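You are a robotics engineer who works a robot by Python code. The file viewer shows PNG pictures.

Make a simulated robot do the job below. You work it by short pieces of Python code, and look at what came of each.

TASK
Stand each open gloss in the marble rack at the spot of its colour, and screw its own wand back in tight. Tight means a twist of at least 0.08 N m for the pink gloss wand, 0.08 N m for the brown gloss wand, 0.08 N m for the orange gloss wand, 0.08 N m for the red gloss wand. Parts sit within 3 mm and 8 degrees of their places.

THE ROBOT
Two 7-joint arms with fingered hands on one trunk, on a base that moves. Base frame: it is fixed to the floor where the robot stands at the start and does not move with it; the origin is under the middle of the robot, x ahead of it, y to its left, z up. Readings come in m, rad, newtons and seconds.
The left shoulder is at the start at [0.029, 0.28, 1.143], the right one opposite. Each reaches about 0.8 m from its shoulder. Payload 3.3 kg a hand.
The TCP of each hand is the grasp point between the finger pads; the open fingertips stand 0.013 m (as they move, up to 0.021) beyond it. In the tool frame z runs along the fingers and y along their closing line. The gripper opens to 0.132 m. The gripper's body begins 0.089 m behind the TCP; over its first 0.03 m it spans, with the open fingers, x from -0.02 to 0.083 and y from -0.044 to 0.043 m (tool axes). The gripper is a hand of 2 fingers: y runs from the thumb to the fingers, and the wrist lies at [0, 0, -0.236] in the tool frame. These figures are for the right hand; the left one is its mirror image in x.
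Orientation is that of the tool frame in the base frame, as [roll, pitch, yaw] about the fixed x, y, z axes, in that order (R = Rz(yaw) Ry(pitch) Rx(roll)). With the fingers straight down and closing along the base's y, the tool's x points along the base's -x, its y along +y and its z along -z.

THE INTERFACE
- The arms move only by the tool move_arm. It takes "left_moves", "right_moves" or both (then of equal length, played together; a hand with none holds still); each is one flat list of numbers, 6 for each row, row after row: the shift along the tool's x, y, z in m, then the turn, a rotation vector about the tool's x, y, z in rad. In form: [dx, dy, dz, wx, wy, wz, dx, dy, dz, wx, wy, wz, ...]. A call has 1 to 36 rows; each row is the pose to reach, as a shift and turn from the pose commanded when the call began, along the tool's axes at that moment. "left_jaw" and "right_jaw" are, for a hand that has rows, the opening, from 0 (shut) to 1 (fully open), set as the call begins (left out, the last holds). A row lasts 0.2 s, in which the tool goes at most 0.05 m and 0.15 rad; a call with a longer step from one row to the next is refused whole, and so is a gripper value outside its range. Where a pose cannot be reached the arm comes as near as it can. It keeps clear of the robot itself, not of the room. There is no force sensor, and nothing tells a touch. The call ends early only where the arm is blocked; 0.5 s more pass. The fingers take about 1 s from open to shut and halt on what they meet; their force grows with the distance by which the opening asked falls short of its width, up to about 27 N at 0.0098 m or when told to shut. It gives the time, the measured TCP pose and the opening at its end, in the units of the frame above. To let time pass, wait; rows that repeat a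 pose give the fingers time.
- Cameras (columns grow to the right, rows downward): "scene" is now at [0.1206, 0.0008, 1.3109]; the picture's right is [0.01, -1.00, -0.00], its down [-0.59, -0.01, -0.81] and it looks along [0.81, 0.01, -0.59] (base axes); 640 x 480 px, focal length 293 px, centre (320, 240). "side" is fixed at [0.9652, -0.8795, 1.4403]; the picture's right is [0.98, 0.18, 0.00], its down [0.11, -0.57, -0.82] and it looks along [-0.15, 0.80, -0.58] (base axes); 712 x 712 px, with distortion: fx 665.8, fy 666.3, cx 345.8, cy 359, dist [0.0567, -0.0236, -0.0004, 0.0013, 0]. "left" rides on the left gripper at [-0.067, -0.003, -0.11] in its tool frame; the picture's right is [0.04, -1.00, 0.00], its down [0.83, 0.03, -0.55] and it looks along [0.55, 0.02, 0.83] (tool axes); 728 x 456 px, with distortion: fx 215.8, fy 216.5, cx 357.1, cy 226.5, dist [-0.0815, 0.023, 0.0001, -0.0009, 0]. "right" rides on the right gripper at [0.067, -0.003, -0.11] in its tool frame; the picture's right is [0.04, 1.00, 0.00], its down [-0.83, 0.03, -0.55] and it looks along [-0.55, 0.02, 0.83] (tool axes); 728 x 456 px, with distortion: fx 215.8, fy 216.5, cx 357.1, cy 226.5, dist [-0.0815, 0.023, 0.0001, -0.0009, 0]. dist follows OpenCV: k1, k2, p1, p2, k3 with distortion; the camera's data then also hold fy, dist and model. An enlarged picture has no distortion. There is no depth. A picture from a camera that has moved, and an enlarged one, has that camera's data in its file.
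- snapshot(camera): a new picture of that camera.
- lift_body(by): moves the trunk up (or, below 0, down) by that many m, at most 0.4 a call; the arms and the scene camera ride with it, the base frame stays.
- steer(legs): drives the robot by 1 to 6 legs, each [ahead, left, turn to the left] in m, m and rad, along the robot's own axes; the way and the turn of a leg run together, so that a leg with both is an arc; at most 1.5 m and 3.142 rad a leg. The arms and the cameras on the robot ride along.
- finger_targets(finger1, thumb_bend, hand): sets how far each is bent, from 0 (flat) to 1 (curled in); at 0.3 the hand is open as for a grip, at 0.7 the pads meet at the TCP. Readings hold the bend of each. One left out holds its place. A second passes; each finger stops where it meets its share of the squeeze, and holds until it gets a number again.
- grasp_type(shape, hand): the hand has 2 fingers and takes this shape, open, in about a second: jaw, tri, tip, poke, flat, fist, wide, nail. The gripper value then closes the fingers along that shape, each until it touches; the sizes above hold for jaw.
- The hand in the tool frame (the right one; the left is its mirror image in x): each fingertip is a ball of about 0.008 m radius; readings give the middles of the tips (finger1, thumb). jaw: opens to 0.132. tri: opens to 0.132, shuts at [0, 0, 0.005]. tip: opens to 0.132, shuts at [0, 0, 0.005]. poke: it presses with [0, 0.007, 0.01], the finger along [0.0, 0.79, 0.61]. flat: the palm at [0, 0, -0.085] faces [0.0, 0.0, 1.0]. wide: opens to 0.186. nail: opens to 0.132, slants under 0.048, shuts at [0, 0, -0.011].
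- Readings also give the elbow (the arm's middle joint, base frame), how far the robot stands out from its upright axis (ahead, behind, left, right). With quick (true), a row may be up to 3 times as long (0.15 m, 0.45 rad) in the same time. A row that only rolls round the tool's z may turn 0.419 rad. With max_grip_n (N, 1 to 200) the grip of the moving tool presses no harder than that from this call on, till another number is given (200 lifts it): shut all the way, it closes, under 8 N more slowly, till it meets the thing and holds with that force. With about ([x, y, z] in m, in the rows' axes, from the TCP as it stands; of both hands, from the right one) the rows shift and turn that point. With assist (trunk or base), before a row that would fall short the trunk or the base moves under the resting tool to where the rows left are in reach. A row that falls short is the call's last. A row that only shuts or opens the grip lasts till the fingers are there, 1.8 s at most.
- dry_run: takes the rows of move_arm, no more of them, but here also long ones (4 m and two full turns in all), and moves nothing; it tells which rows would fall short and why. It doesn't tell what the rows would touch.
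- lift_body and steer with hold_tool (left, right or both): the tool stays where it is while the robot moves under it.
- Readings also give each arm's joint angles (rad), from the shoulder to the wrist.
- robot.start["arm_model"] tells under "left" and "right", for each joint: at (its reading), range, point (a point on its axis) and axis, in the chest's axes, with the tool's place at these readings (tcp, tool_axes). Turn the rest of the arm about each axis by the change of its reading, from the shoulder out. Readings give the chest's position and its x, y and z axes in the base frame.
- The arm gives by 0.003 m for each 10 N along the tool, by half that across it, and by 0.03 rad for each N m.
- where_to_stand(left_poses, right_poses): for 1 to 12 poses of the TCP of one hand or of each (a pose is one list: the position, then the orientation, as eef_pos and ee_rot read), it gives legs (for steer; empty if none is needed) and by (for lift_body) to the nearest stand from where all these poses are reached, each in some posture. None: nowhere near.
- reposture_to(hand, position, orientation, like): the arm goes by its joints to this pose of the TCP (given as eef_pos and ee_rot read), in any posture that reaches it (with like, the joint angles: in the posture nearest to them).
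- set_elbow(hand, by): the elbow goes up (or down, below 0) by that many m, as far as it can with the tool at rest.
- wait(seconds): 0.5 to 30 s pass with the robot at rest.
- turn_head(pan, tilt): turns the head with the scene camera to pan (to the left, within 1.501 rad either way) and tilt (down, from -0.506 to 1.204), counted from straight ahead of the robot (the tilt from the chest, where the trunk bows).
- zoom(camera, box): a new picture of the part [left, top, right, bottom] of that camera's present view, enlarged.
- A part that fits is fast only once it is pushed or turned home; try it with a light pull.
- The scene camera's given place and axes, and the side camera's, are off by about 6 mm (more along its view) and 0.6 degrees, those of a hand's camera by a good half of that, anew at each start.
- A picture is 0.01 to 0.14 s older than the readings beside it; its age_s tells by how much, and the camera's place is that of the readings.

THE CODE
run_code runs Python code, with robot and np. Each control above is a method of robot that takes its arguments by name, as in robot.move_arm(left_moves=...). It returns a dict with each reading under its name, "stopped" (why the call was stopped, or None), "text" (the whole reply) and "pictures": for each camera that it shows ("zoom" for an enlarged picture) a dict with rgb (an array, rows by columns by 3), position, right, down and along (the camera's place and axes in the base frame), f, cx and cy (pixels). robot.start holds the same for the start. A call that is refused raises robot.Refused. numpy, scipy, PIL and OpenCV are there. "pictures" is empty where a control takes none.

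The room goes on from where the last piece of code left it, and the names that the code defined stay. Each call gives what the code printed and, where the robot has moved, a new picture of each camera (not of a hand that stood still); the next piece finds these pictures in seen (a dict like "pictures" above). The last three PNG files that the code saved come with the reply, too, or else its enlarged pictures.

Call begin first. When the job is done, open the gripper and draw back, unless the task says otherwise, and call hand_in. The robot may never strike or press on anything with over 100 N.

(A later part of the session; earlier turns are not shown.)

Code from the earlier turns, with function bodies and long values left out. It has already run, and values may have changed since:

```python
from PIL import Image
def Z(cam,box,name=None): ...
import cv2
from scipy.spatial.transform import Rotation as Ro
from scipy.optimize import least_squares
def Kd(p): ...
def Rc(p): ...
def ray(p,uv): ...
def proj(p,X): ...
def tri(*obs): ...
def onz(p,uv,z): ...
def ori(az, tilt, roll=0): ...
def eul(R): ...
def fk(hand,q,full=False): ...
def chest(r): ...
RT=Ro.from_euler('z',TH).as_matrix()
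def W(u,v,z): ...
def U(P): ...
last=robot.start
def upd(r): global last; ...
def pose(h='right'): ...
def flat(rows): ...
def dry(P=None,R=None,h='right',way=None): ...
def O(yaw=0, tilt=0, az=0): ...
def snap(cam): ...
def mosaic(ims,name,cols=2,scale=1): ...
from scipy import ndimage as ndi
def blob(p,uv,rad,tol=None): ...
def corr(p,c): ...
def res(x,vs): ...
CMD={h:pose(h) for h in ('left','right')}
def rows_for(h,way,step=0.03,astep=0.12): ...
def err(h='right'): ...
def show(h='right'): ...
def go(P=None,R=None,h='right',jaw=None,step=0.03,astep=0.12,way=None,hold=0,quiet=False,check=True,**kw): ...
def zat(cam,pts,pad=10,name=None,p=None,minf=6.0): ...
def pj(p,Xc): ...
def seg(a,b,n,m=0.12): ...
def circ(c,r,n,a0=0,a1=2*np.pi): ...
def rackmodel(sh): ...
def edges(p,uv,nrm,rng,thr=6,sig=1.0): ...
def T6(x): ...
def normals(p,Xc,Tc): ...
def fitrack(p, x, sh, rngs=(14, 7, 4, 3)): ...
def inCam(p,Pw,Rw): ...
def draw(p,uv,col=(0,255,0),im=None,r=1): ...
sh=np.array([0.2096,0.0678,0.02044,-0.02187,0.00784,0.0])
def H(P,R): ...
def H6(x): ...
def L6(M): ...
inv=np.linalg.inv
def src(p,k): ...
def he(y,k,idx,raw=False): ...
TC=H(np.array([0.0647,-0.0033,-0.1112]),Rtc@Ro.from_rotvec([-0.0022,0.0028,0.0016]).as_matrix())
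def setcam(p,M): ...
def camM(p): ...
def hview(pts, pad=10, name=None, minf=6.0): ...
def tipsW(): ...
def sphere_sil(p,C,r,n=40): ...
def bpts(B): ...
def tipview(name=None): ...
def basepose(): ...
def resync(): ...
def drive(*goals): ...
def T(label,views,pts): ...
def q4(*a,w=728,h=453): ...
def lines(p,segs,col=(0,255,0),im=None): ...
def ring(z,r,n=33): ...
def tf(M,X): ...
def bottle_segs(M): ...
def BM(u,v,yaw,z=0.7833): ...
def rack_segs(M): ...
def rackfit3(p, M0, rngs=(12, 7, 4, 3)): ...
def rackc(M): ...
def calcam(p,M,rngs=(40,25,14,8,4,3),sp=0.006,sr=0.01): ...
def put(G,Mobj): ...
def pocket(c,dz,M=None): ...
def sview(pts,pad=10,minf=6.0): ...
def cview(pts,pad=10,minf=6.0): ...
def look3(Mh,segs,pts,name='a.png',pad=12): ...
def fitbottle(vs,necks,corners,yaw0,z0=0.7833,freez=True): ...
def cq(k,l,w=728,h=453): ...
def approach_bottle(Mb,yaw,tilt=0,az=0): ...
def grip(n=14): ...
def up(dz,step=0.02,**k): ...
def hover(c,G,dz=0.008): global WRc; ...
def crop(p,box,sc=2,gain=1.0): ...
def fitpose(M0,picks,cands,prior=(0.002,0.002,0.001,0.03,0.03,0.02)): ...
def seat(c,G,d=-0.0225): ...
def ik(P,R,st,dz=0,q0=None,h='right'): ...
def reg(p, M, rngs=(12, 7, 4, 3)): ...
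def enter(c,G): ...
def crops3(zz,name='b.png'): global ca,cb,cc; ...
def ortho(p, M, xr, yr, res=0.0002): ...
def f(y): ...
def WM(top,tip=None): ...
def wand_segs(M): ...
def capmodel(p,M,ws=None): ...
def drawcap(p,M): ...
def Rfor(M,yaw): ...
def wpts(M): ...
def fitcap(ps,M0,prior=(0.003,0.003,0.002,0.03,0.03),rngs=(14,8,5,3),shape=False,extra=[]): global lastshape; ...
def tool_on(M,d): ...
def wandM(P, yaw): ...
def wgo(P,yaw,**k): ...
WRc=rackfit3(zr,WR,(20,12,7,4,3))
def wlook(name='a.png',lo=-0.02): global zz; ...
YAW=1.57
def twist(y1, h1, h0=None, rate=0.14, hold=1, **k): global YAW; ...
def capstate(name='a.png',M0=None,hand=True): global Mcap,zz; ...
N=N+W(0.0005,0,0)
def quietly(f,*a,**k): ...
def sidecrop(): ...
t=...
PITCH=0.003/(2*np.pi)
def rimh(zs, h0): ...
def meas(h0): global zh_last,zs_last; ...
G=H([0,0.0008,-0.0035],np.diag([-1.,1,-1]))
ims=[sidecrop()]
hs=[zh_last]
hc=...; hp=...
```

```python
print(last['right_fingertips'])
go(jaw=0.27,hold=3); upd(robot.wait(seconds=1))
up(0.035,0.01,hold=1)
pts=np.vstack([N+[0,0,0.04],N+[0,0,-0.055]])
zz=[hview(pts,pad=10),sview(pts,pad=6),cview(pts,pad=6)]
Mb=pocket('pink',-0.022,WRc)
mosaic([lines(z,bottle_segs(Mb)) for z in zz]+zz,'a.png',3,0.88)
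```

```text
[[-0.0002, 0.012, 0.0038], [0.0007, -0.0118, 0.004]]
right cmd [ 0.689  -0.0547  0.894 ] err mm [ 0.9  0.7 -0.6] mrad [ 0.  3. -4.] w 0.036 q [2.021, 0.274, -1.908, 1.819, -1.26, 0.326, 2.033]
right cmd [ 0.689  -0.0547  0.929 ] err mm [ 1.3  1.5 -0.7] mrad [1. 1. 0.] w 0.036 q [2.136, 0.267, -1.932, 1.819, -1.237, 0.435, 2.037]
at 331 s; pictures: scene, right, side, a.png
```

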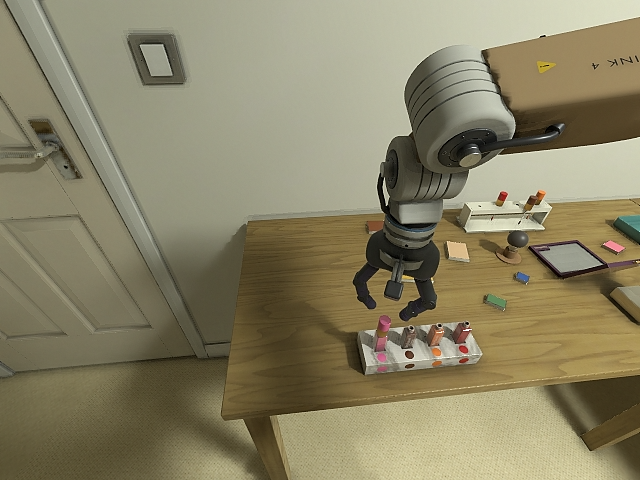

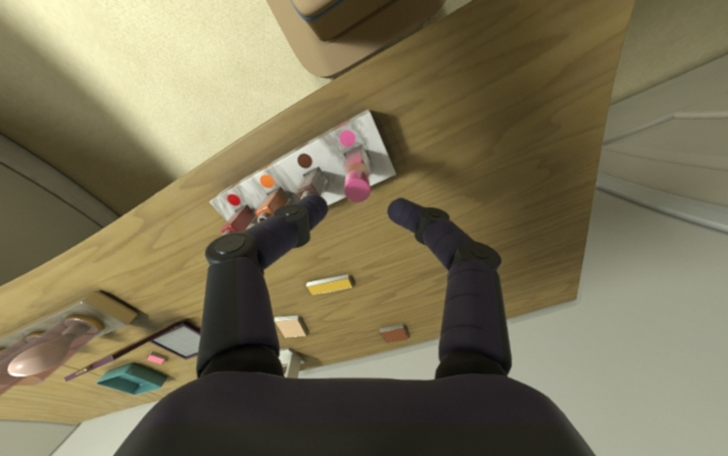

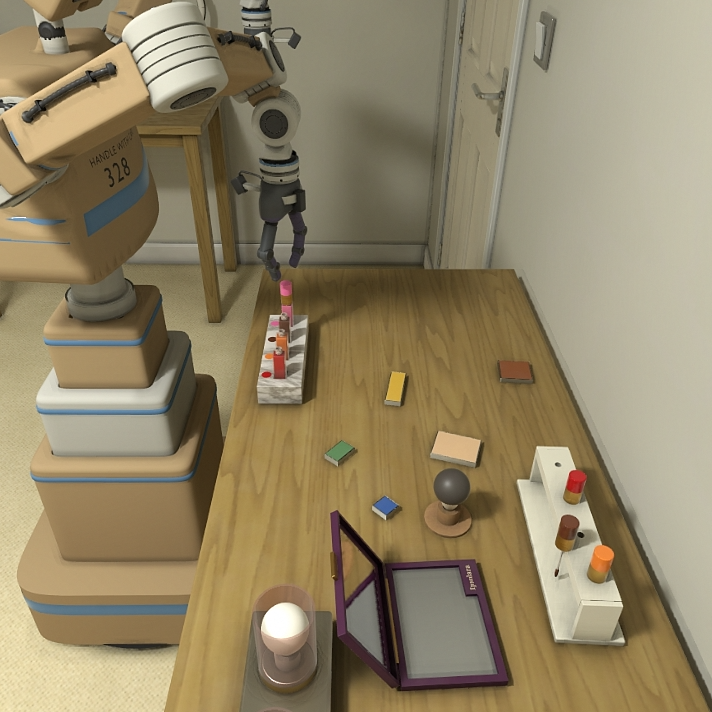

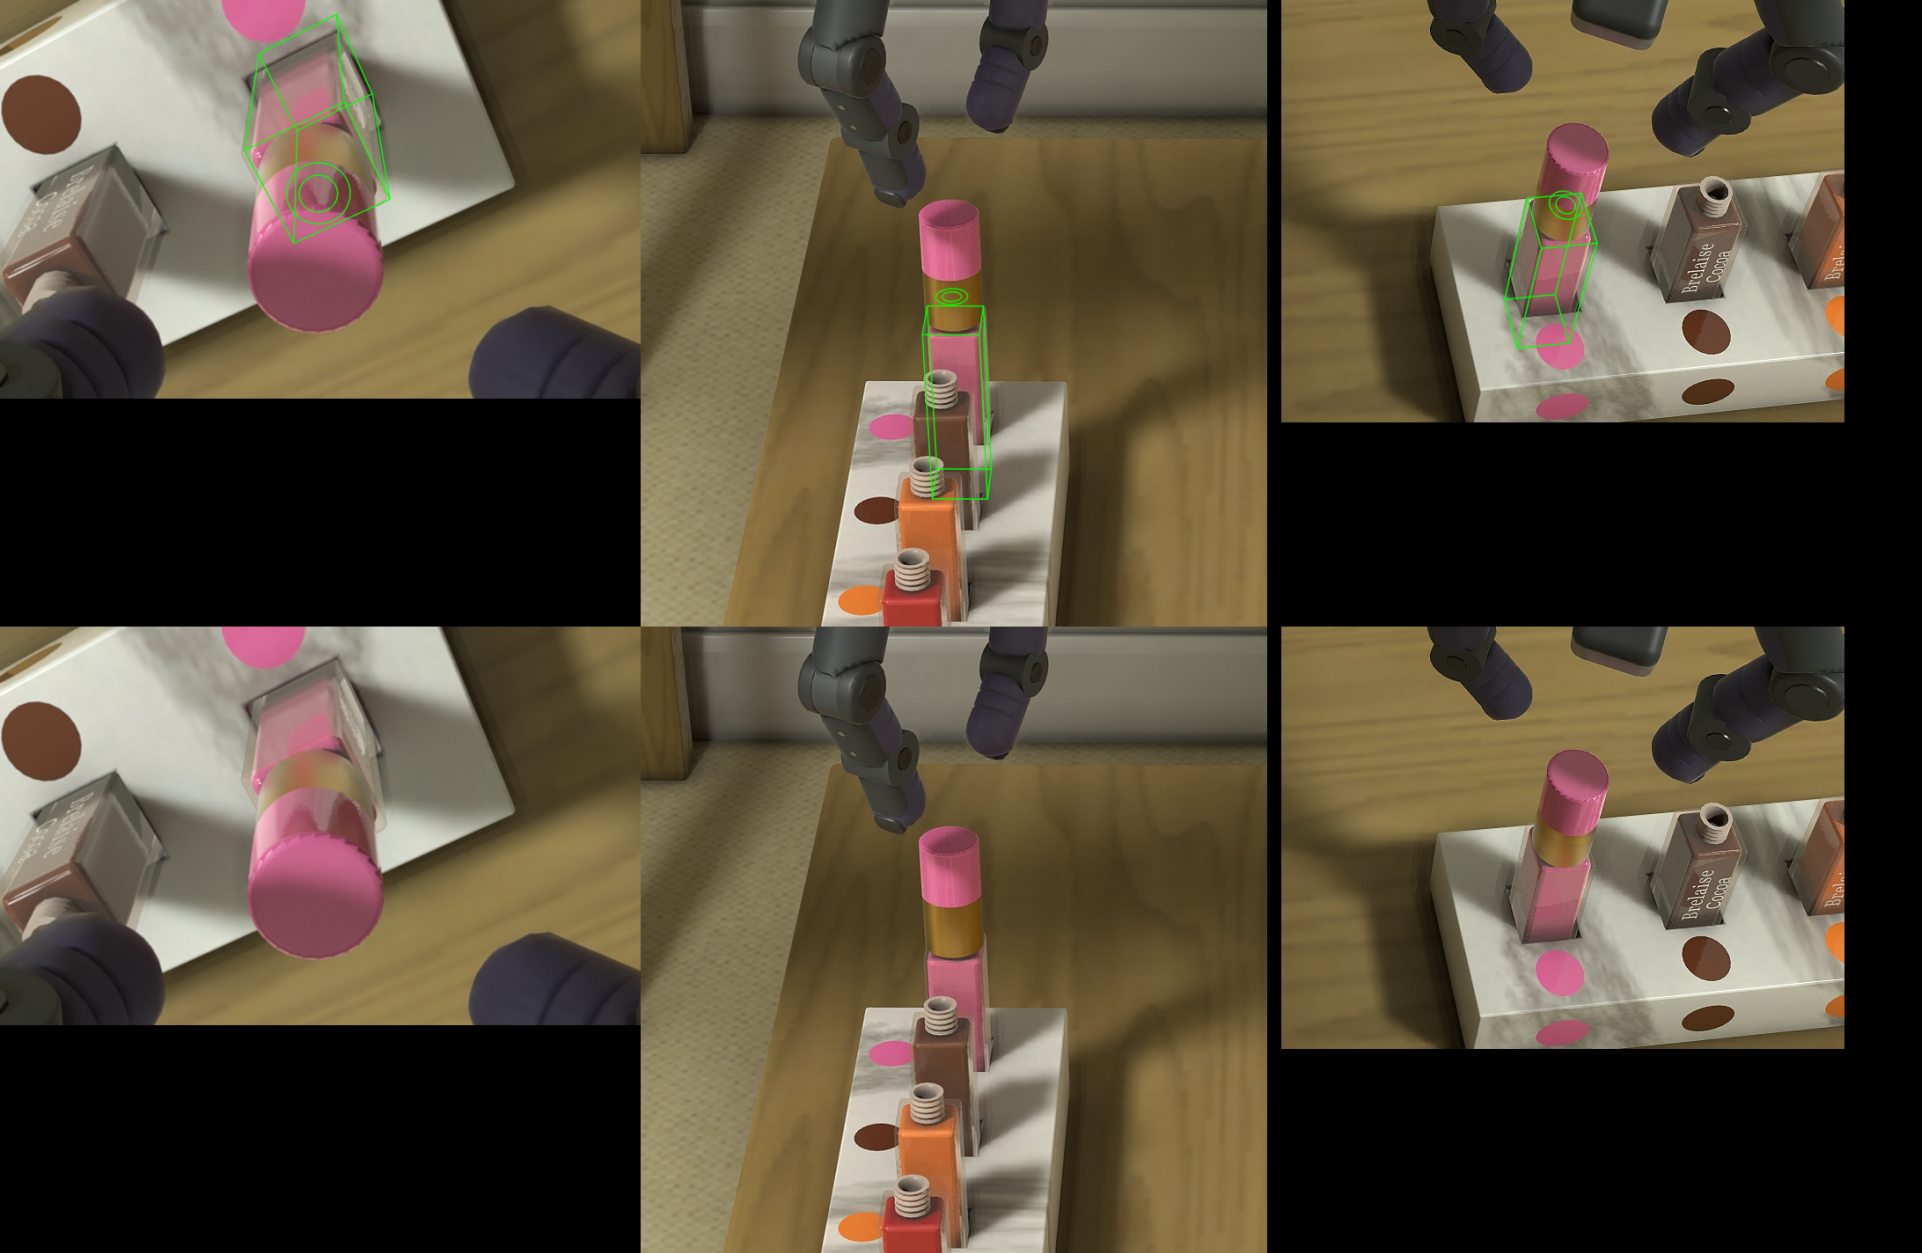

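```python
def handpose():
    # true hand pose against the rack, as an error from the commanded one (table axes; mm, mrad)
    z=hview(rackc(WRc),pad=4); x0=L6(inv(camM(z))@WRc)
    x,e,m=fitrack(z,x0,sh,(6,4,3,2.5)); Tm=WRc@inv(H6(x))@inv(TC); P,R=CMD['right']
    return np.r_[U(Tm[:3,3]-P)*1000,U(Ro.from_matrix(Tm[:3,:3]@R.T).as_rotvec())*1000],z,x
hc=0.0305
G=H([0,0.0008,-0.0035],np.diag([-1.,1,-1]))
twist(2.2,hc+0.035,quiet=True); twist(2.2,hc,quiet=True,rate=1); 
base=[]
for y in np.arange(2.0,1.55,-0.04):
    twist(y,hc,quiet=True); e,z,x=handpose(); base.append(e); print(round(y,2),e.round(2),last['right_joint angles'][6])
hc=meas(hc)
X,_=rackmodel(sh); mosaic([draw(z,pj(z,tf(H6(x),X))),zh_last],'a.png')
```

```text
2.0 [ -1.78   0.4   -0.41 -10.32 -15.97  12.21] -0.365
1.96 [-0.63  0.01 -0.4  -3.62  1.68  8.99] -0.332
1.92 [ -0.96   0.45  -0.52  -8.74 -10.7   13.94] -0.291
1.88 [ 0.55 -0.1   0.1  -6.98  7.29 -0.01] -0.251
1.84 [  0.36   0.22  -0.41 -11.5    4.72  16.73] -0.218
1.8 [  0.98   0.38  -0.41 -10.42  13.19  11.1 ] -0.178
1.76 [  1.82   0.58  -0.66 -10.    25.23  16.84] -0.145
1.72 [ 0.82 -0.1  -0.37  3.54 12.61 -0.83] -0.105
1.68 [ 2.   -0.21 -0.08  0.49 30.26 14.81] -0.073
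1.64 [ 2.46 -0.59 -0.22  3.66 38.4  13.2 ] -0.031
1.6 [ 2.32 -0.11 -0.31 -0.06 23.91  7.18] 0.007
1.56 [ 2.    0.44 -0.5  -4.55 27.33 12.69] 0.047
yaw 1.56 cmd 30.5 | side u -0.1 h 29.23 | hand [ 0.7  1.3 -4.6] [7. 7.] | err [ 0.9  0.8 -1.7] [-4.  1. -0.] w 0.0359
at 343 s; pictures: scene, right, side, a.png
```

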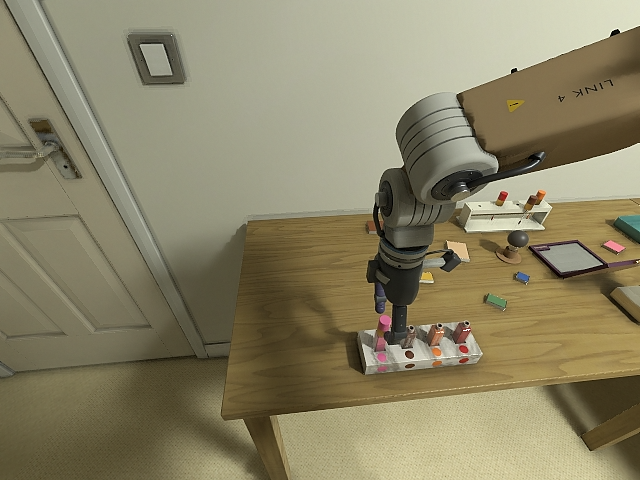

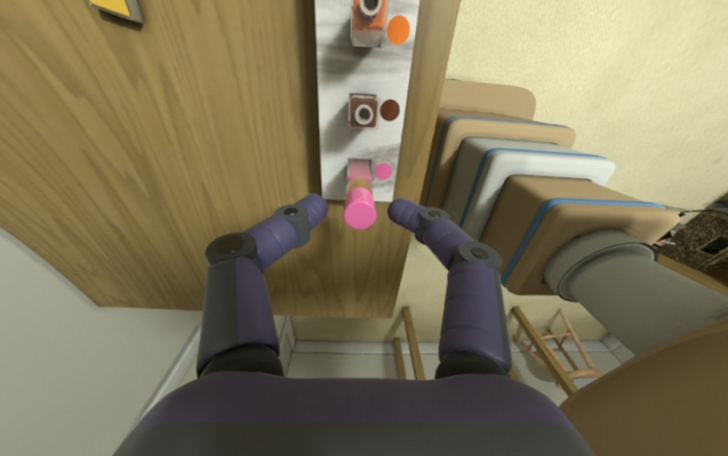

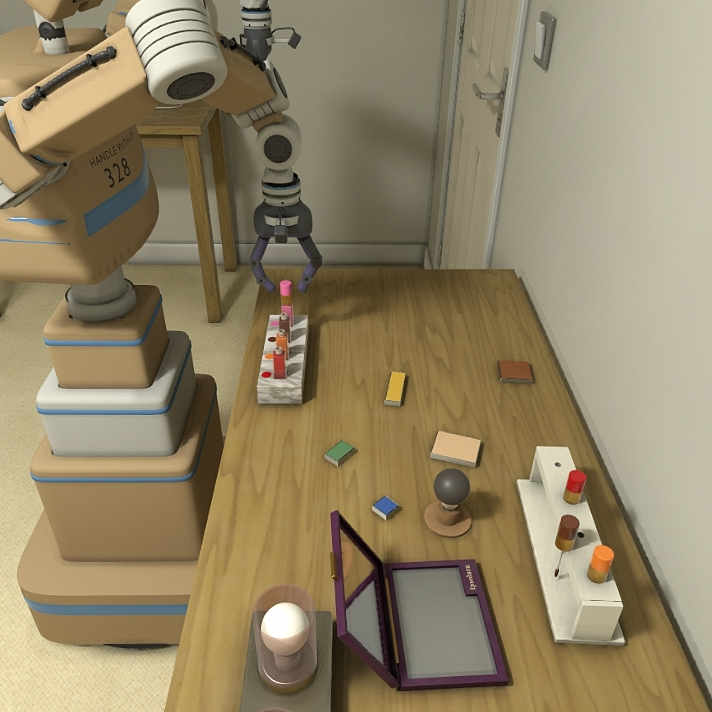

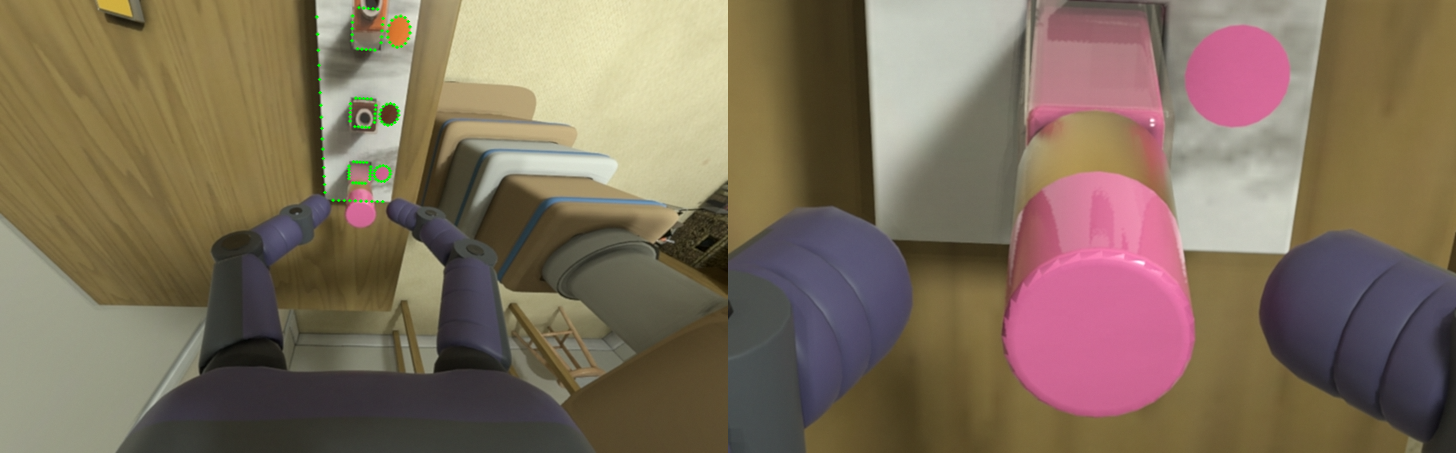

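```python
def raw():
    p=setcam(snap('right'),H(*CMD['right'])@TC); p['cmd']=CMD['right']; return p
HM=np.ones((456,728),np.uint8)*255
cv2.fillPoly(HM,[np.array([[100,456],[175,360],[190,225],[300,180],[335,140],[385,140],[420,185],[520,235],[530,360],[620,456]])],0)
def relpose(p0,p1):
    g=lambda p:cv2.GaussianBlur(cv2.cvtColor(p['rgb'],cv2.COLOR_RGB2GRAY),(0,0),0.8)
    a,b=g(p0),g(p1); pts=cv2.goodFeaturesToTrack(a,400,0.002,8,mask=HM,blockSize=7)
    q,st,_=cv2.calcOpticalFlowPyrLK(a,b,pts,None,winSize=(17,17),maxLevel=2,criteria=(3,60,1e-4))
    pts=pts[st[:,0]==1,0].astype(float); q=q[st[:,0]==1,0].astype(float)
    K,d=Kd(p0); n=cv2.undistortPointsIter(pts[:,None],K,d,None,None,(3,100,1e-10))[:,0]; V=np.c_[n,np.ones(len(n))]@Rc(p0).T; V/=np.linalg.norm(V,axis=1)[:,None]; o=p0['position']
    X=[]
    for v in V:
        s_=(0.8-o[2])/v[2] if v[2]<-0.02 else -1; P=U(o+v*s_)
        if s_>0 and 0.612<P[0]<1.14 and -1<P[1]<0.21:
            zt=0.817 if (abs(P[0]-0.688)<0.04 and abs(P[1]+0.128)<0.11) else 0.783
            X.append(o+v*(zt-o[2])/v[2])
        else: X.append(o+v*min(2.0,-o[2]/min(v[2],-0.01)))
    X=np.array(X); P0,R0=p0['cmd']
    def cam(y): return setcam(p0,H(P0+RT@y[:3],Ro.from_rotvec(RT@y[3:]).as_matrix()@R0)@TC)
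    s=least_squares(lambda y:(proj(cam(y),X)-q).ravel(),np.zeros(6),loss='cauchy',f_scale=0.08,x_scale=1e-3)
    return s.x*1000,np.median(np.abs(s.fun))
ys=[1.9,1.85,1.8,1.75,1.7,1.65,1.6,1.55,1.5]
B_=[]
for rep in range(2):
    twist(2.1,hc:=0.0305,quiet=True); twist(1.95,hc,quiet=True); L=[]
    for y in ys: twist(y,hc,quiet=True,hold=2); L.append(raw())
    B_.append(L)
for y,a,b in zip(ys,*B_): print(y,*relpose(a,b))
```

```text
1.9 [-0.2232  0.3361 -0.6231 -1.2348 -1.9138  0.0483] 0.5479238912691358
1.85 [-0.1396 -0.4408 -0.8502  6.4579 -2.6948 -0.3981] 0.784090577956718
1.8 [ 0.5644 -0.7077  0.5315 -4.5627 -3.1891 -0.2375] 0.8687586401606922
1.75 [-0.1866 -0.2875 -0.2804  6.2803 -3.9496  4.5765] 1.832234032027415
1.7 [-0.8065  0.0323  0.7688 -1.8563  0.7513  2.4503] 1.182716029035852
1.65 [ 0.4659 -0.8443 -0.9196 -1.4887  1.4459 -1.5963] 0.8392260534179172
1.6 [-0.0936 -0.0009  0.3306 -1.0446  5.8592 -0.9044] 2.07052968658968
1.55 [-0.0335  0.364   0.5619 -3.6047  7.0466  1.9792] 1.0481835414872194
1.5 [ 0.4109  0.0038 -0.3418 -4.7285 -1.5672  0.5665] 0.4420794505449379
at 359 s; pictures: scene, right, side
```

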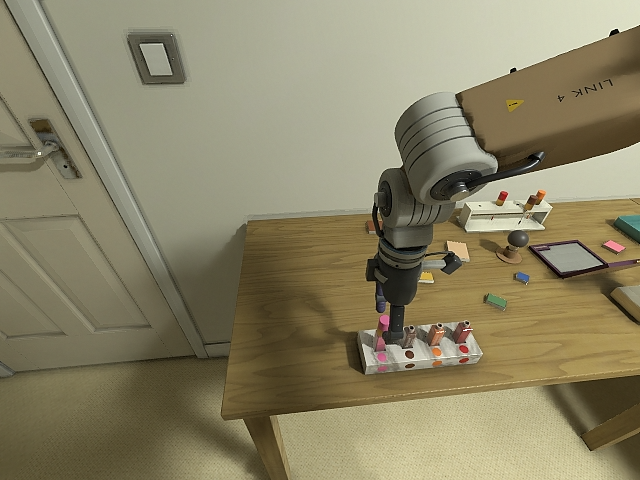

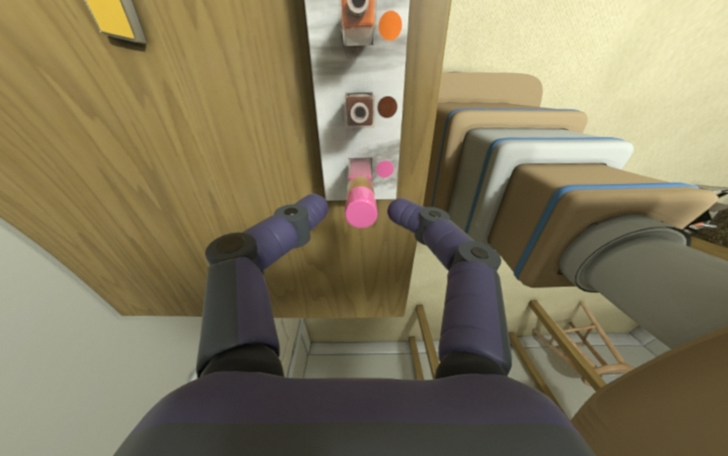

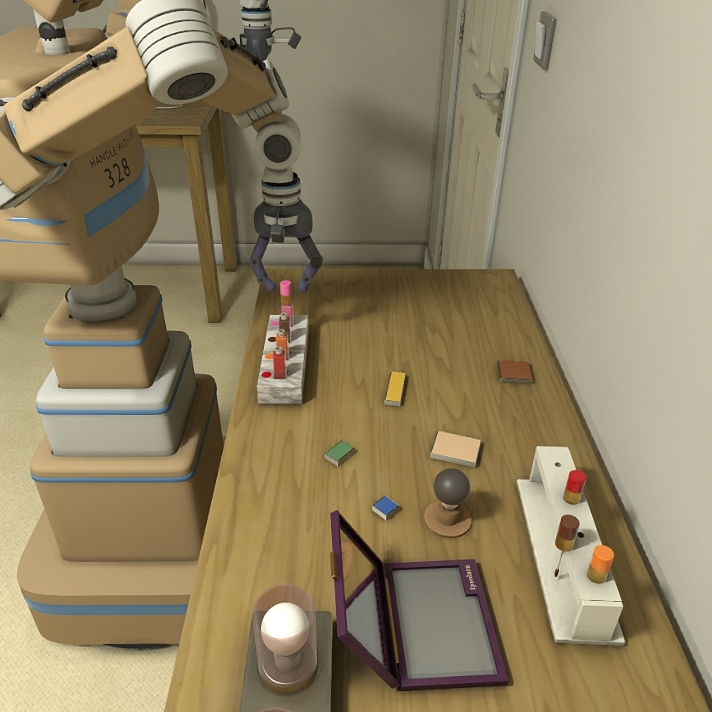

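```python
def relpose(p0,p1,dbg=False):
    g=lambda p:cv2.GaussianBlur(cv2.cvtColor(p['rgb'],cv2.COLOR_RGB2GRAY),(0,0),0.8)
    a,b=g(p0),g(p1); b=np.clip(b.astype(float)*a[HM>0].mean()/b[HM>0].mean(),0,255).round().astype(np.uint8)
    pts=cv2.goodFeaturesToTrack(a,300,0.002,8,mask=HM,blockSize=7)
    q,st,_=cv2.calcOpticalFlowPyrLK(a,b,pts,None,winSize=(15,15),maxLevel=1,criteria=(3,60,1e-4))
    pts=pts[st[:,0]==1,0].astype(float); q=q[st[:,0]==1,0].astype(float)
    K,d=Kd(p0); n=cv2.undistortPointsIter(pts[:,None],K,d,None,None,(3,100,1e-10))[:,0]; V=np.c_[n,np.ones(len(n))]@Rc(p0).T; V/=np.linalg.norm(V,axis=1)[:,None]; o=p0['position']
    X=[]
    for v in V:
        s_=(0.8-o[2])/v[2] if v[2]<-0.02 else -1; P=U(o+v*s_)
        if s_>0 and 0.612<P[0]<1.14 and -1<P[1]<0.21:
            zt=0.817 if (abs(P[0]-0.688)<0.04 and abs(P[1]+0.128)<0.11) else 0.783
            X.append(o+v*(zt-o[2])/v[2])
        else: X.append(o+v*min(2.0,-o[2]/min(v[2],-0.01)))
    X=np.array(X); P0,R0=p0['cmd']
    def cam(y): return setcam(p0,H(P0+RT@y[:3],Ro.from_rotvec(RT@y[3:]).as_matrix()@R0)@TC)
    uv0=proj(cam(np.zeros(6)),X); J=np.stack([(proj(cam(np.eye(6)[k]*1e-4),X)-uv0).ravel()/1e-4 for k in range(6)],1); b_=(q-pts).ravel()
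    w=np.ones(len(b_))
    for it in range(25):
        y=np.linalg.lstsq(J*w[:,None],b_*w,rcond=None)[0]; r=J@y-b_; sg=max(0.03,1.5*np.median(np.abs(r))); w=1/np.sqrt(1+(r/sg)**2)
    if dbg:
        im=p0['rgb'].copy()
        for a_,r_ in zip(pts,r.reshape(-1,2)): cv2.line(im,tuple(a_.astype(int)),tuple((a_+r_*15).astype(int)),(0,255,0),1); cv2.circle(im,tuple(a_.astype(int)),1,(255,0,0),-1)
        Image.fromarray(im).save('d.png')
    return (y*1000).round(2),np.median(np.abs(r)).round(3)
for y,a,b in list(zip(ys,*B_))[:4]: print(y,*relpose(a,b,True))
r0=raw(); go(jaw=0.23,hold=2); r1=raw(); upd(robot.wait(seconds=1)); r2=raw(); go(jaw=0.27,hold=2); r3=raw()
for r_ in (r1,r2,r3): print(*relpose(r0,r_))
```

```text
1.9 [-0.22  0.14 -0.32 -1.09 -2.26  0.05] 0.079
1.85 [-0.12 -0.3  -0.28  6.64 -3.23 -0.11] 0.155
1.8 [ 0.47 -0.7  -0.35 -2.35 -2.99  0.57] 0.14
1.75 [ 0.42 -0.34 -0.22 -1.89 -2.84  1.93] 0.115
right cmd [ 0.6901 -0.0541  0.8945] err mm [-0.5  2.1 -1. ] mrad [-5. -2.  3.] w 0.0309 q [2.178, 0.197, -2.145, 1.85, -0.998, 0.408, 0.108]
right cmd [ 0.6901 -0.0541  0.8945] err mm [-0.5  2.2 -1. ] mrad [-5. -2.  3.] w 0.0355 q [2.178, 0.197, -2.145, 1.85, -0.998, 0.408, 0.108]
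[-0.15 -0.06  0.04 -0.1   0.6   0.69] 0.057
[-0.17 -0.07  0.03 -0.08  0.54  0.74] 0.052
[-0.16 -0.07  0.01 -0.    0.63  0.71] 0.051
at 362 s; pictures: scene, side, d.png
```

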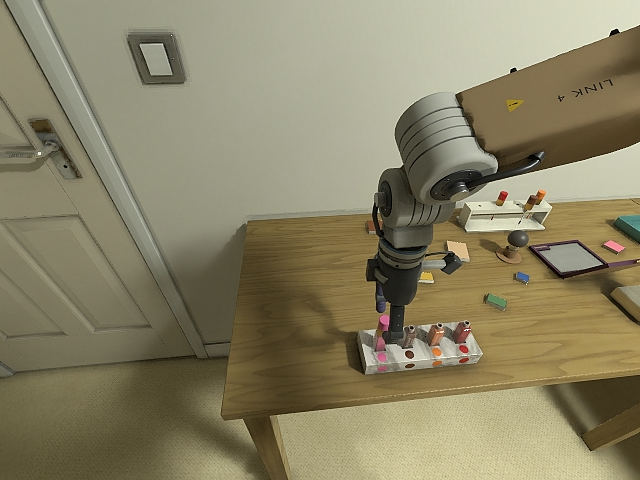

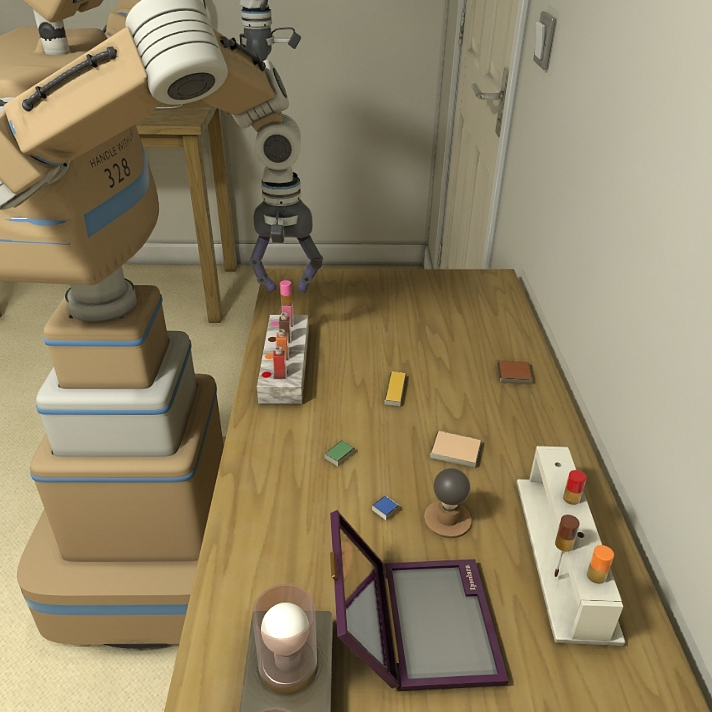

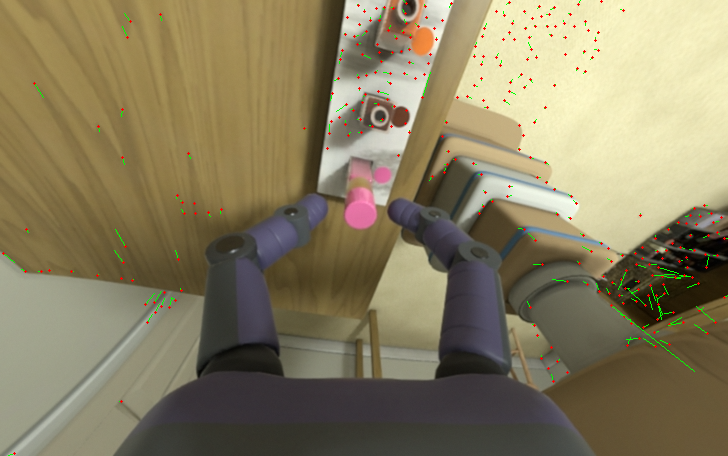

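```python
def capfit_hand(h0,prior=(0.003,0.003,0.0004,0.04,0.04)):
    zh=hview(np.vstack([N+[0,0,0.04],N+[0,0,-0.052]]),pad=10); Mh=H(N+[0,0,h0],RT)
    Mi=quietly(fitcap,[zh],Mh,prior=prior,rngs=(25,14,8,5,3)); return zh,Mi,inv(H(*CMD['right']))@Mi
def polar(z,M,n=720):
    a=np.linspace(0,2*np.pi,n,endpoint=False); rows=[]
    for r_,dz in [(0.0082,0),(0.0085,0),(0.0088,-0.0001),(0.0091,-0.0003),(0.0093,-0.0005),(0.0094,-0.0008),(0.0094,-0.0012),(0.0094,-0.0016),(0.0094,-0.002)]:
        uv=proj(z,M[:3,3]+np.c_[r_*np.cos(a),r_*np.sin(a),dz+0*a]@RT.T).astype(np.float32)
        rows.append(cv2.remap(z['rgb'],uv[None,:,0],uv[None,:,1],cv2.INTER_CUBIC)[0])
    return cv2.resize(np.array(rows),None,fx=2.4,fy=8,interpolation=cv2.INTER_CUBIC)
def snug(y0,dy,F,h0,press=0.0005):
    global G
    G=H([0,0.0012,-0.0035],np.diag([-1.,1,-1]))
    twist(y0+0.06,h0,quiet=True); twist(y0,h0,quiet=True)
    z0,M0,G0=capfit_hand(h0); print('open: cap in hand',(G0[:3,3]*1000).round(2))
    G=H([-G0[0,3]*0.8,0.0012,-0.0035],np.diag([-1.,1,-1])); twist(y0,h0,quiet=True)
    go(jaw=0.0,max_grip_n=4,quiet=True); upd(robot.wait(seconds=0.5)); go(jaw=0.0,max_grip_n=F,quiet=True); upd(robot.wait(seconds=0.5))
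    z1,M1,G1=capfit_hand(h0); print('grip: cap in hand',(G1[:3,3]*1000).round(2),last['right_gripper_width'],last['right_fingertips'])
    twist(y0-dy,h0-press,rate=0.05,quiet=True); upd(robot.wait(seconds=1))
    a=raw(); z2,M2,G2=capfit_hand(h0); print('twisted: cap in hand',(G2[:3,3]*1000).round(2),last['right_gripper_width'])
    go(jaw=0.24,hold=2,quiet=True); upd(robot.wait(seconds=1)); b=raw(); z3,M3,G3=capfit_hand(h0)
    d,res=relpose(a,b); print('spring-back mm,mrad',d,res,'=> twist about %.3f N m'%(-d[5]/30))
    mosaic([crop(z,(200,0,530,450),1.3) for z in (z0,z1,z2,z3)],'b.png',4)
    mosaic([polar(z,M) for z,M in ((z0,M0),(z1,M1),(z2,M2),(z3,M3))],'a.png',1)
    return d
d=snug(1.75,0.25,10,0.0305)
```

```text
open: cap in hand [ 0.86  2.17 -3.78]
grip: cap in hand [-0.31  0.17 -3.67] 0.014 [[0.0002, 0.0155, 0.0047], [-0.0006, -0.0152, 0.0048]]
twisted: cap in hand [ 1.27  0.3  -4.12] 0.0141
spring-back mm,mrad [ 0.12 -0.1  -0.1   0.06 -0.29 -2.33] 0.077 => twist about 0.078 N m
at 372 s; pictures: scene, right, side, b.png, a.png
```

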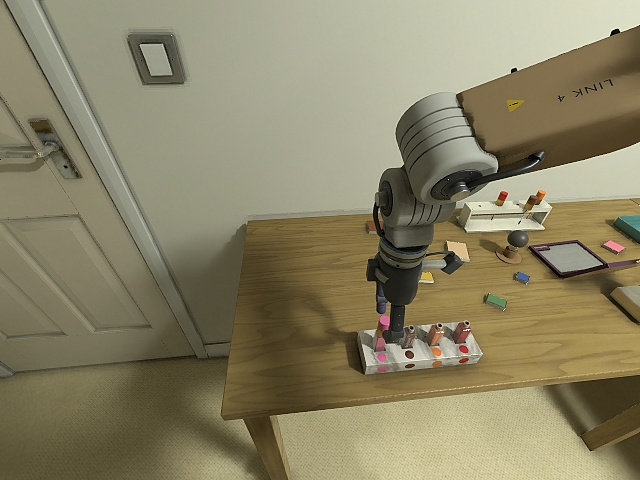

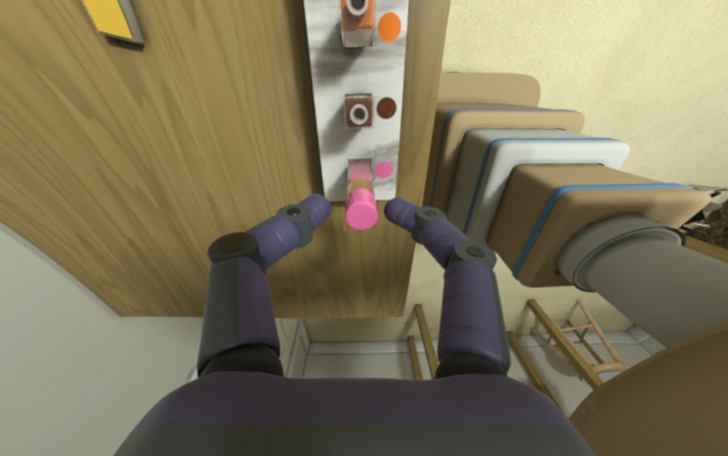

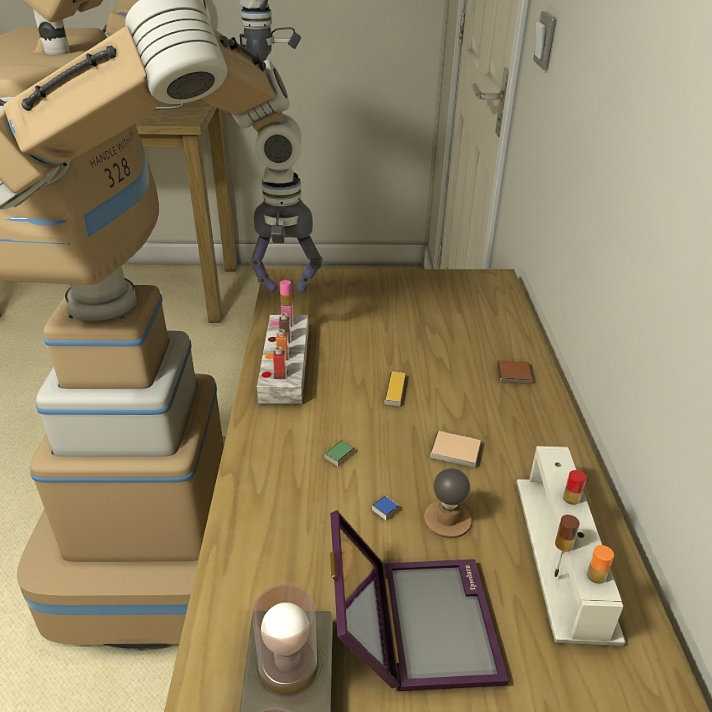

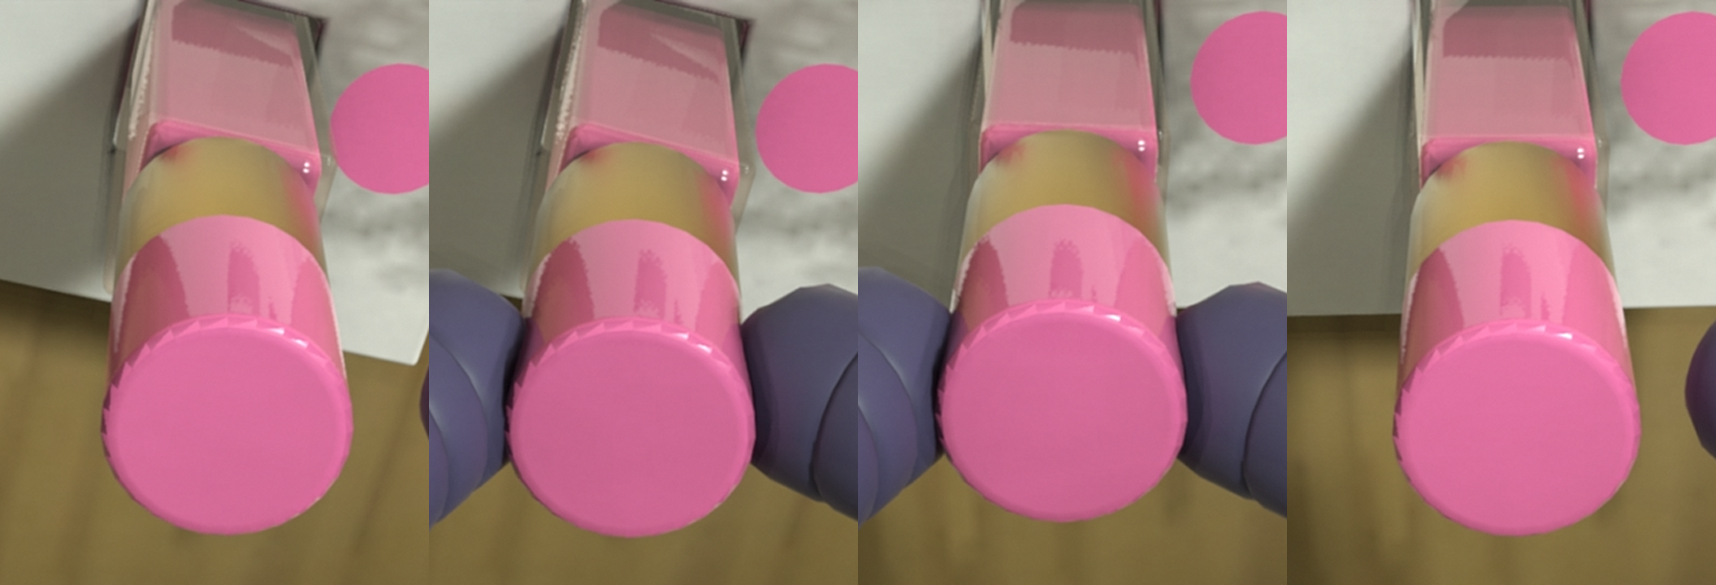

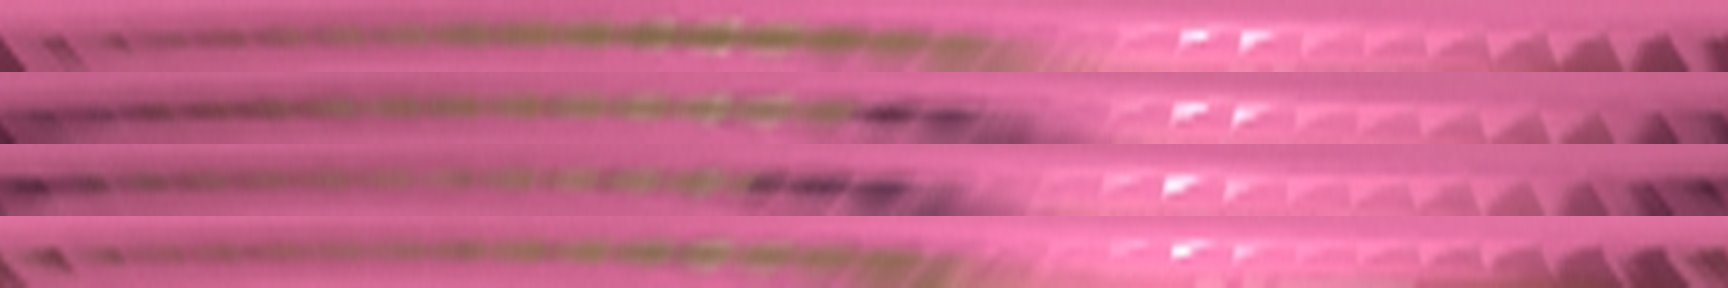

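```python
NF=28
def phase(z,M):
    # turn of the cap's rim facets in table axes (mod one facet), from the side facing the camera
    c=U(z['position']-M[:3,3]); az=np.arctan2(c[1],c[0]); a=az+np.linspace(-1.15,1.15,400); tot=0
    for r_,dz in [(0.0091,-0.0003),(0.0093,-0.0005),(0.0094,-0.0008),(0.0094,-0.0011)]:
        uv=proj(z,M[:3,3]+np.c_[r_*np.cos(a),r_*np.sin(a),dz+0*a]@RT.T).astype(np.float32)
        g=np.log(cv2.remap(z['rgb'].astype(np.float32).mean(2),uv[None,:,0],uv[None,:,1],cv2.INTER_CUBIC)[0]+10); g=g-ndi.uniform_filter1d(g,39)
        tot+=np.sum(np.clip(g,-0.12,0.12)*np.hanning(400)*np.exp(1j*NF*a))
    return np.angle(tot)/NF,abs(tot)
def wrapf(d): P=2*np.pi/NF; return (d+P*0.7)%P-P*0.7
def snug(y0,steps,F,h0,press=0.0005,dy=0.06,xb=-0.0003):
    global G
    G=H([0,0.0008,-0.0035],np.diag([-1.,1,-1]))
    twist(y0+0.06,h0,quiet=True); twist(y0,h0,quiet=True)
    z0,M0,G0=capfit_hand(h0); print('open: cap in hand',(G0[:3,3]*1000).round(2))
    G=H([xb-G0[0,3]*0.8,0.0008,-0.0035],np.diag([-1.,1,-1])); twist(y0,h0,quiet=True)
    go(jaw=0.0,max_grip_n=4,quiet=True); upd(robot.wait(seconds=0.5)); go(jaw=0.0,max_grip_n=F,quiet=True); upd(robot.wait(seconds=0.5))
    z1,M1,G1=capfit_hand(h0); print('grip: cap in hand',(G1[:3,3]*1000).round(2),last['right_gripper_width'],last['right_fingertips'])
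    L=[(z1,M1)]; ph=phase(z1,M1)[0]
    for k in range(steps):
        twist(YAW-dy,h0-press*min(1,(k+1)/2),rate=0.03,quiet=True); z2,M2,G2=capfit_hand(h0); p2,amp=phase(z2,M2); L.append((z2,M2))
        print(' hand -%.2f cap %.3f (amp %.1f)'%(dy,wrapf(p2-ph),amp),(G2[:3,3]*1000).round(2),last['right_gripper_width']); ph=p2
        if abs(G2[0,3])>0.0018: break
    upd(robot.wait(seconds=0.5)); a=raw()
    go(jaw=0.24,hold=2,quiet=True); upd(robot.wait(seconds=0.5)); b=raw(); z3,M3,G3=capfit_hand(h0); L.append((z3,M3)); print(' released: cap %.3f'%wrapf(phase(z3,M3)[0]-ph))
    d,res=relpose(a,b); print('spring-back mm,mrad',d,res,'=> twist about %.3f N m'%(-d[5]/30))
    mosaic([polar(z,M) for z,M in L],'a.png',1)
    return d
d=snug(1.8,6,17,0.0305)
```

```text
open: cap in hand [ 0.17  2.11 -3.78]
grip: cap in hand [-0.07  0.18 -3.67] 0.0126 [[-0.0001, 0.0135, 0.0052], [0.0003, -0.0149, 0.0031]]
 hand -0.06 cap -0.035 (amp 14.4) [ 0.16  0.33 -3.98] 0.0126
 hand -0.06 cap -0.023 (amp 12.8) [ 0.26  0.3  -4.22] 0.0128
 hand -0.06 cap -0.054 (amp 13.1) [ 0.31  0.31 -4.18] 0.0128
 hand -0.06 cap -0.059 (amp 10.9) [ 0.24  0.27 -4.24] 0.0128
 hand -0.06 cap -0.023 (amp 12.3) [ 0.43  0.26 -4.17] 0.0128
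 hand -0.06 cap -0.002 (amp 11.7) [ 0.96  0.25 -4.21] 0.0128
 released: cap 0.049
spring-back mm,mrad [ 0.38 -0.25 -0.15  0.17 -1.08 -3.88] 0.074 => twist about 0.129 N m
at 385 s; pictures: scene, right, side, a.png
```

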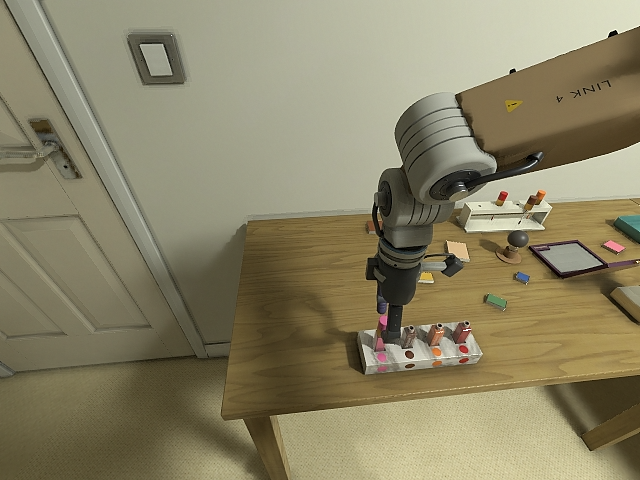

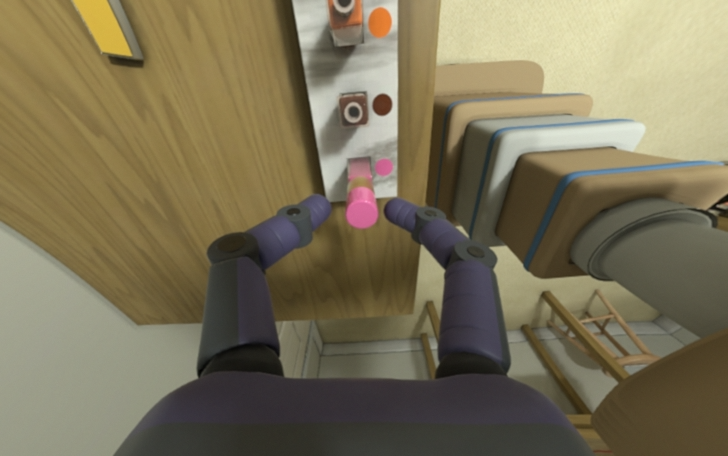

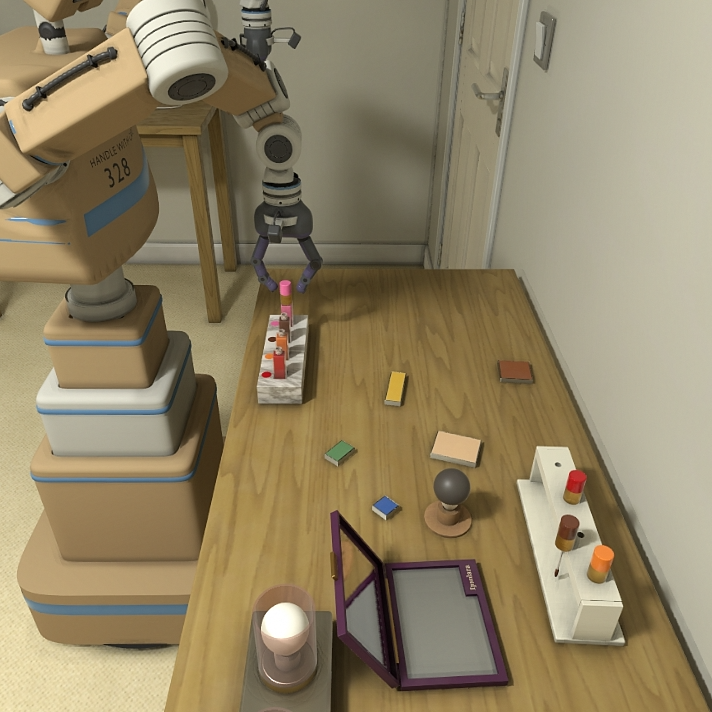

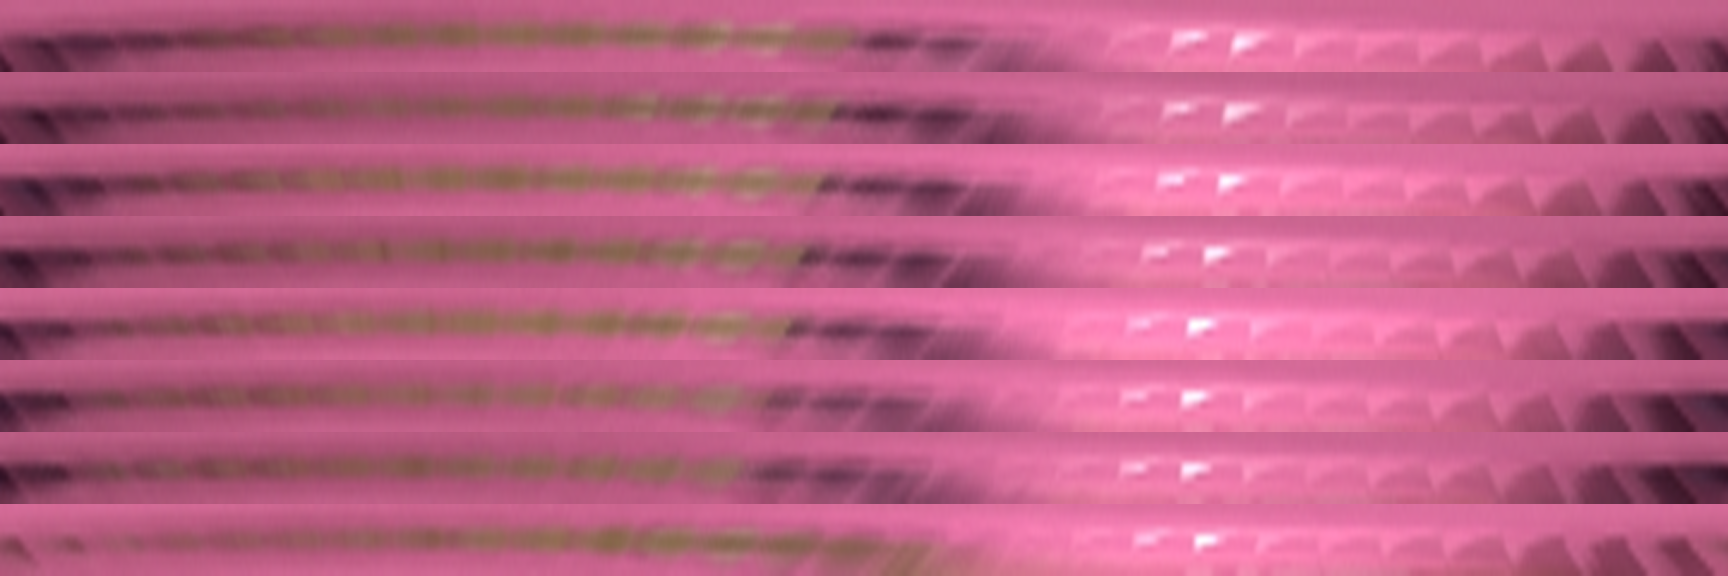

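```python
h0=0.0305
G=H([0,0.0008,-0.0025],np.diag([-1.,1,-1]))
twist(1.57,h0,quiet=True)
z0,M0,G0=capfit_hand(h0); G=H([-G0[0,3]*0.8,0.0008,-0.0025],np.diag([-1.,1,-1])); twist(1.57,h0,quiet=True)
go(jaw=0.0,max_grip_n=4,quiet=True); upd(robot.wait(seconds=0.5)); go(jaw=0.0,max_grip_n=10,quiet=True); upd(robot.wait(seconds=0.5))
prev=raw(); tot=0; z1,M1,G1=capfit_hand(h0); print((G1[:3,3]*1000).round(2))
for k in range(1,7):
    twist(1.57,h0-0.001*k,quiet=True); upd(robot.wait(seconds=0.5)); a=raw(); d,res=relpose(prev,a); prev=a; tot+=d[2]
    z1,M1,G1=capfit_hand(h0-0.001*k-tot/1000,prior=(0.003,0.003,0.001,0.04,0.04))
    print('cmd -%d mm, hand moved %.2f, lag %.2f'%(k,tot,k+tot),(G1[:3,3]*1000).round(2),last['right_gripper_width'])
    if abs(G1[0,3])>0.002 or tot<-2.5: break
go(jaw=0.24,hold=2,quiet=True); upd(robot.wait(seconds=0.5)); b=raw(); print('spring-back',*relpose(prev,b))
twist(1.57,h0,quiet=True)
```

```text
[-0.18  0.72 -2.68]
cmd -1 mm, hand moved -0.46, lag 0.54 [ 0.11  0.75 -3.32] 0.0131
cmd -2 mm, hand moved -0.90, lag 1.10 [ 0.15  0.8  -3.79] 0.0131
cmd -3 mm, hand moved -0.90, lag 2.10 [ 0.17  0.82 -3.79] 0.0131
cmd -4 mm, hand moved -1.29, lag 2.71 [ 0.21  0.9  -4.19] 0.0132
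cmd -5 mm, hand moved -1.68, lag 3.32 [ 0.23  0.92 -4.54] 0.013
cmd -6 mm, hand moved -1.67, lag 4.33 [ 0.21  0.91 -4.53] 0.013
spring-back [-0.34 -0.17 -4.55 -0.23  1.31 -0.37] 0.159
at 398 s; pictures: scene, right, side, 908_zoom.png, 913_zoom.png, 918_zoom.png
```

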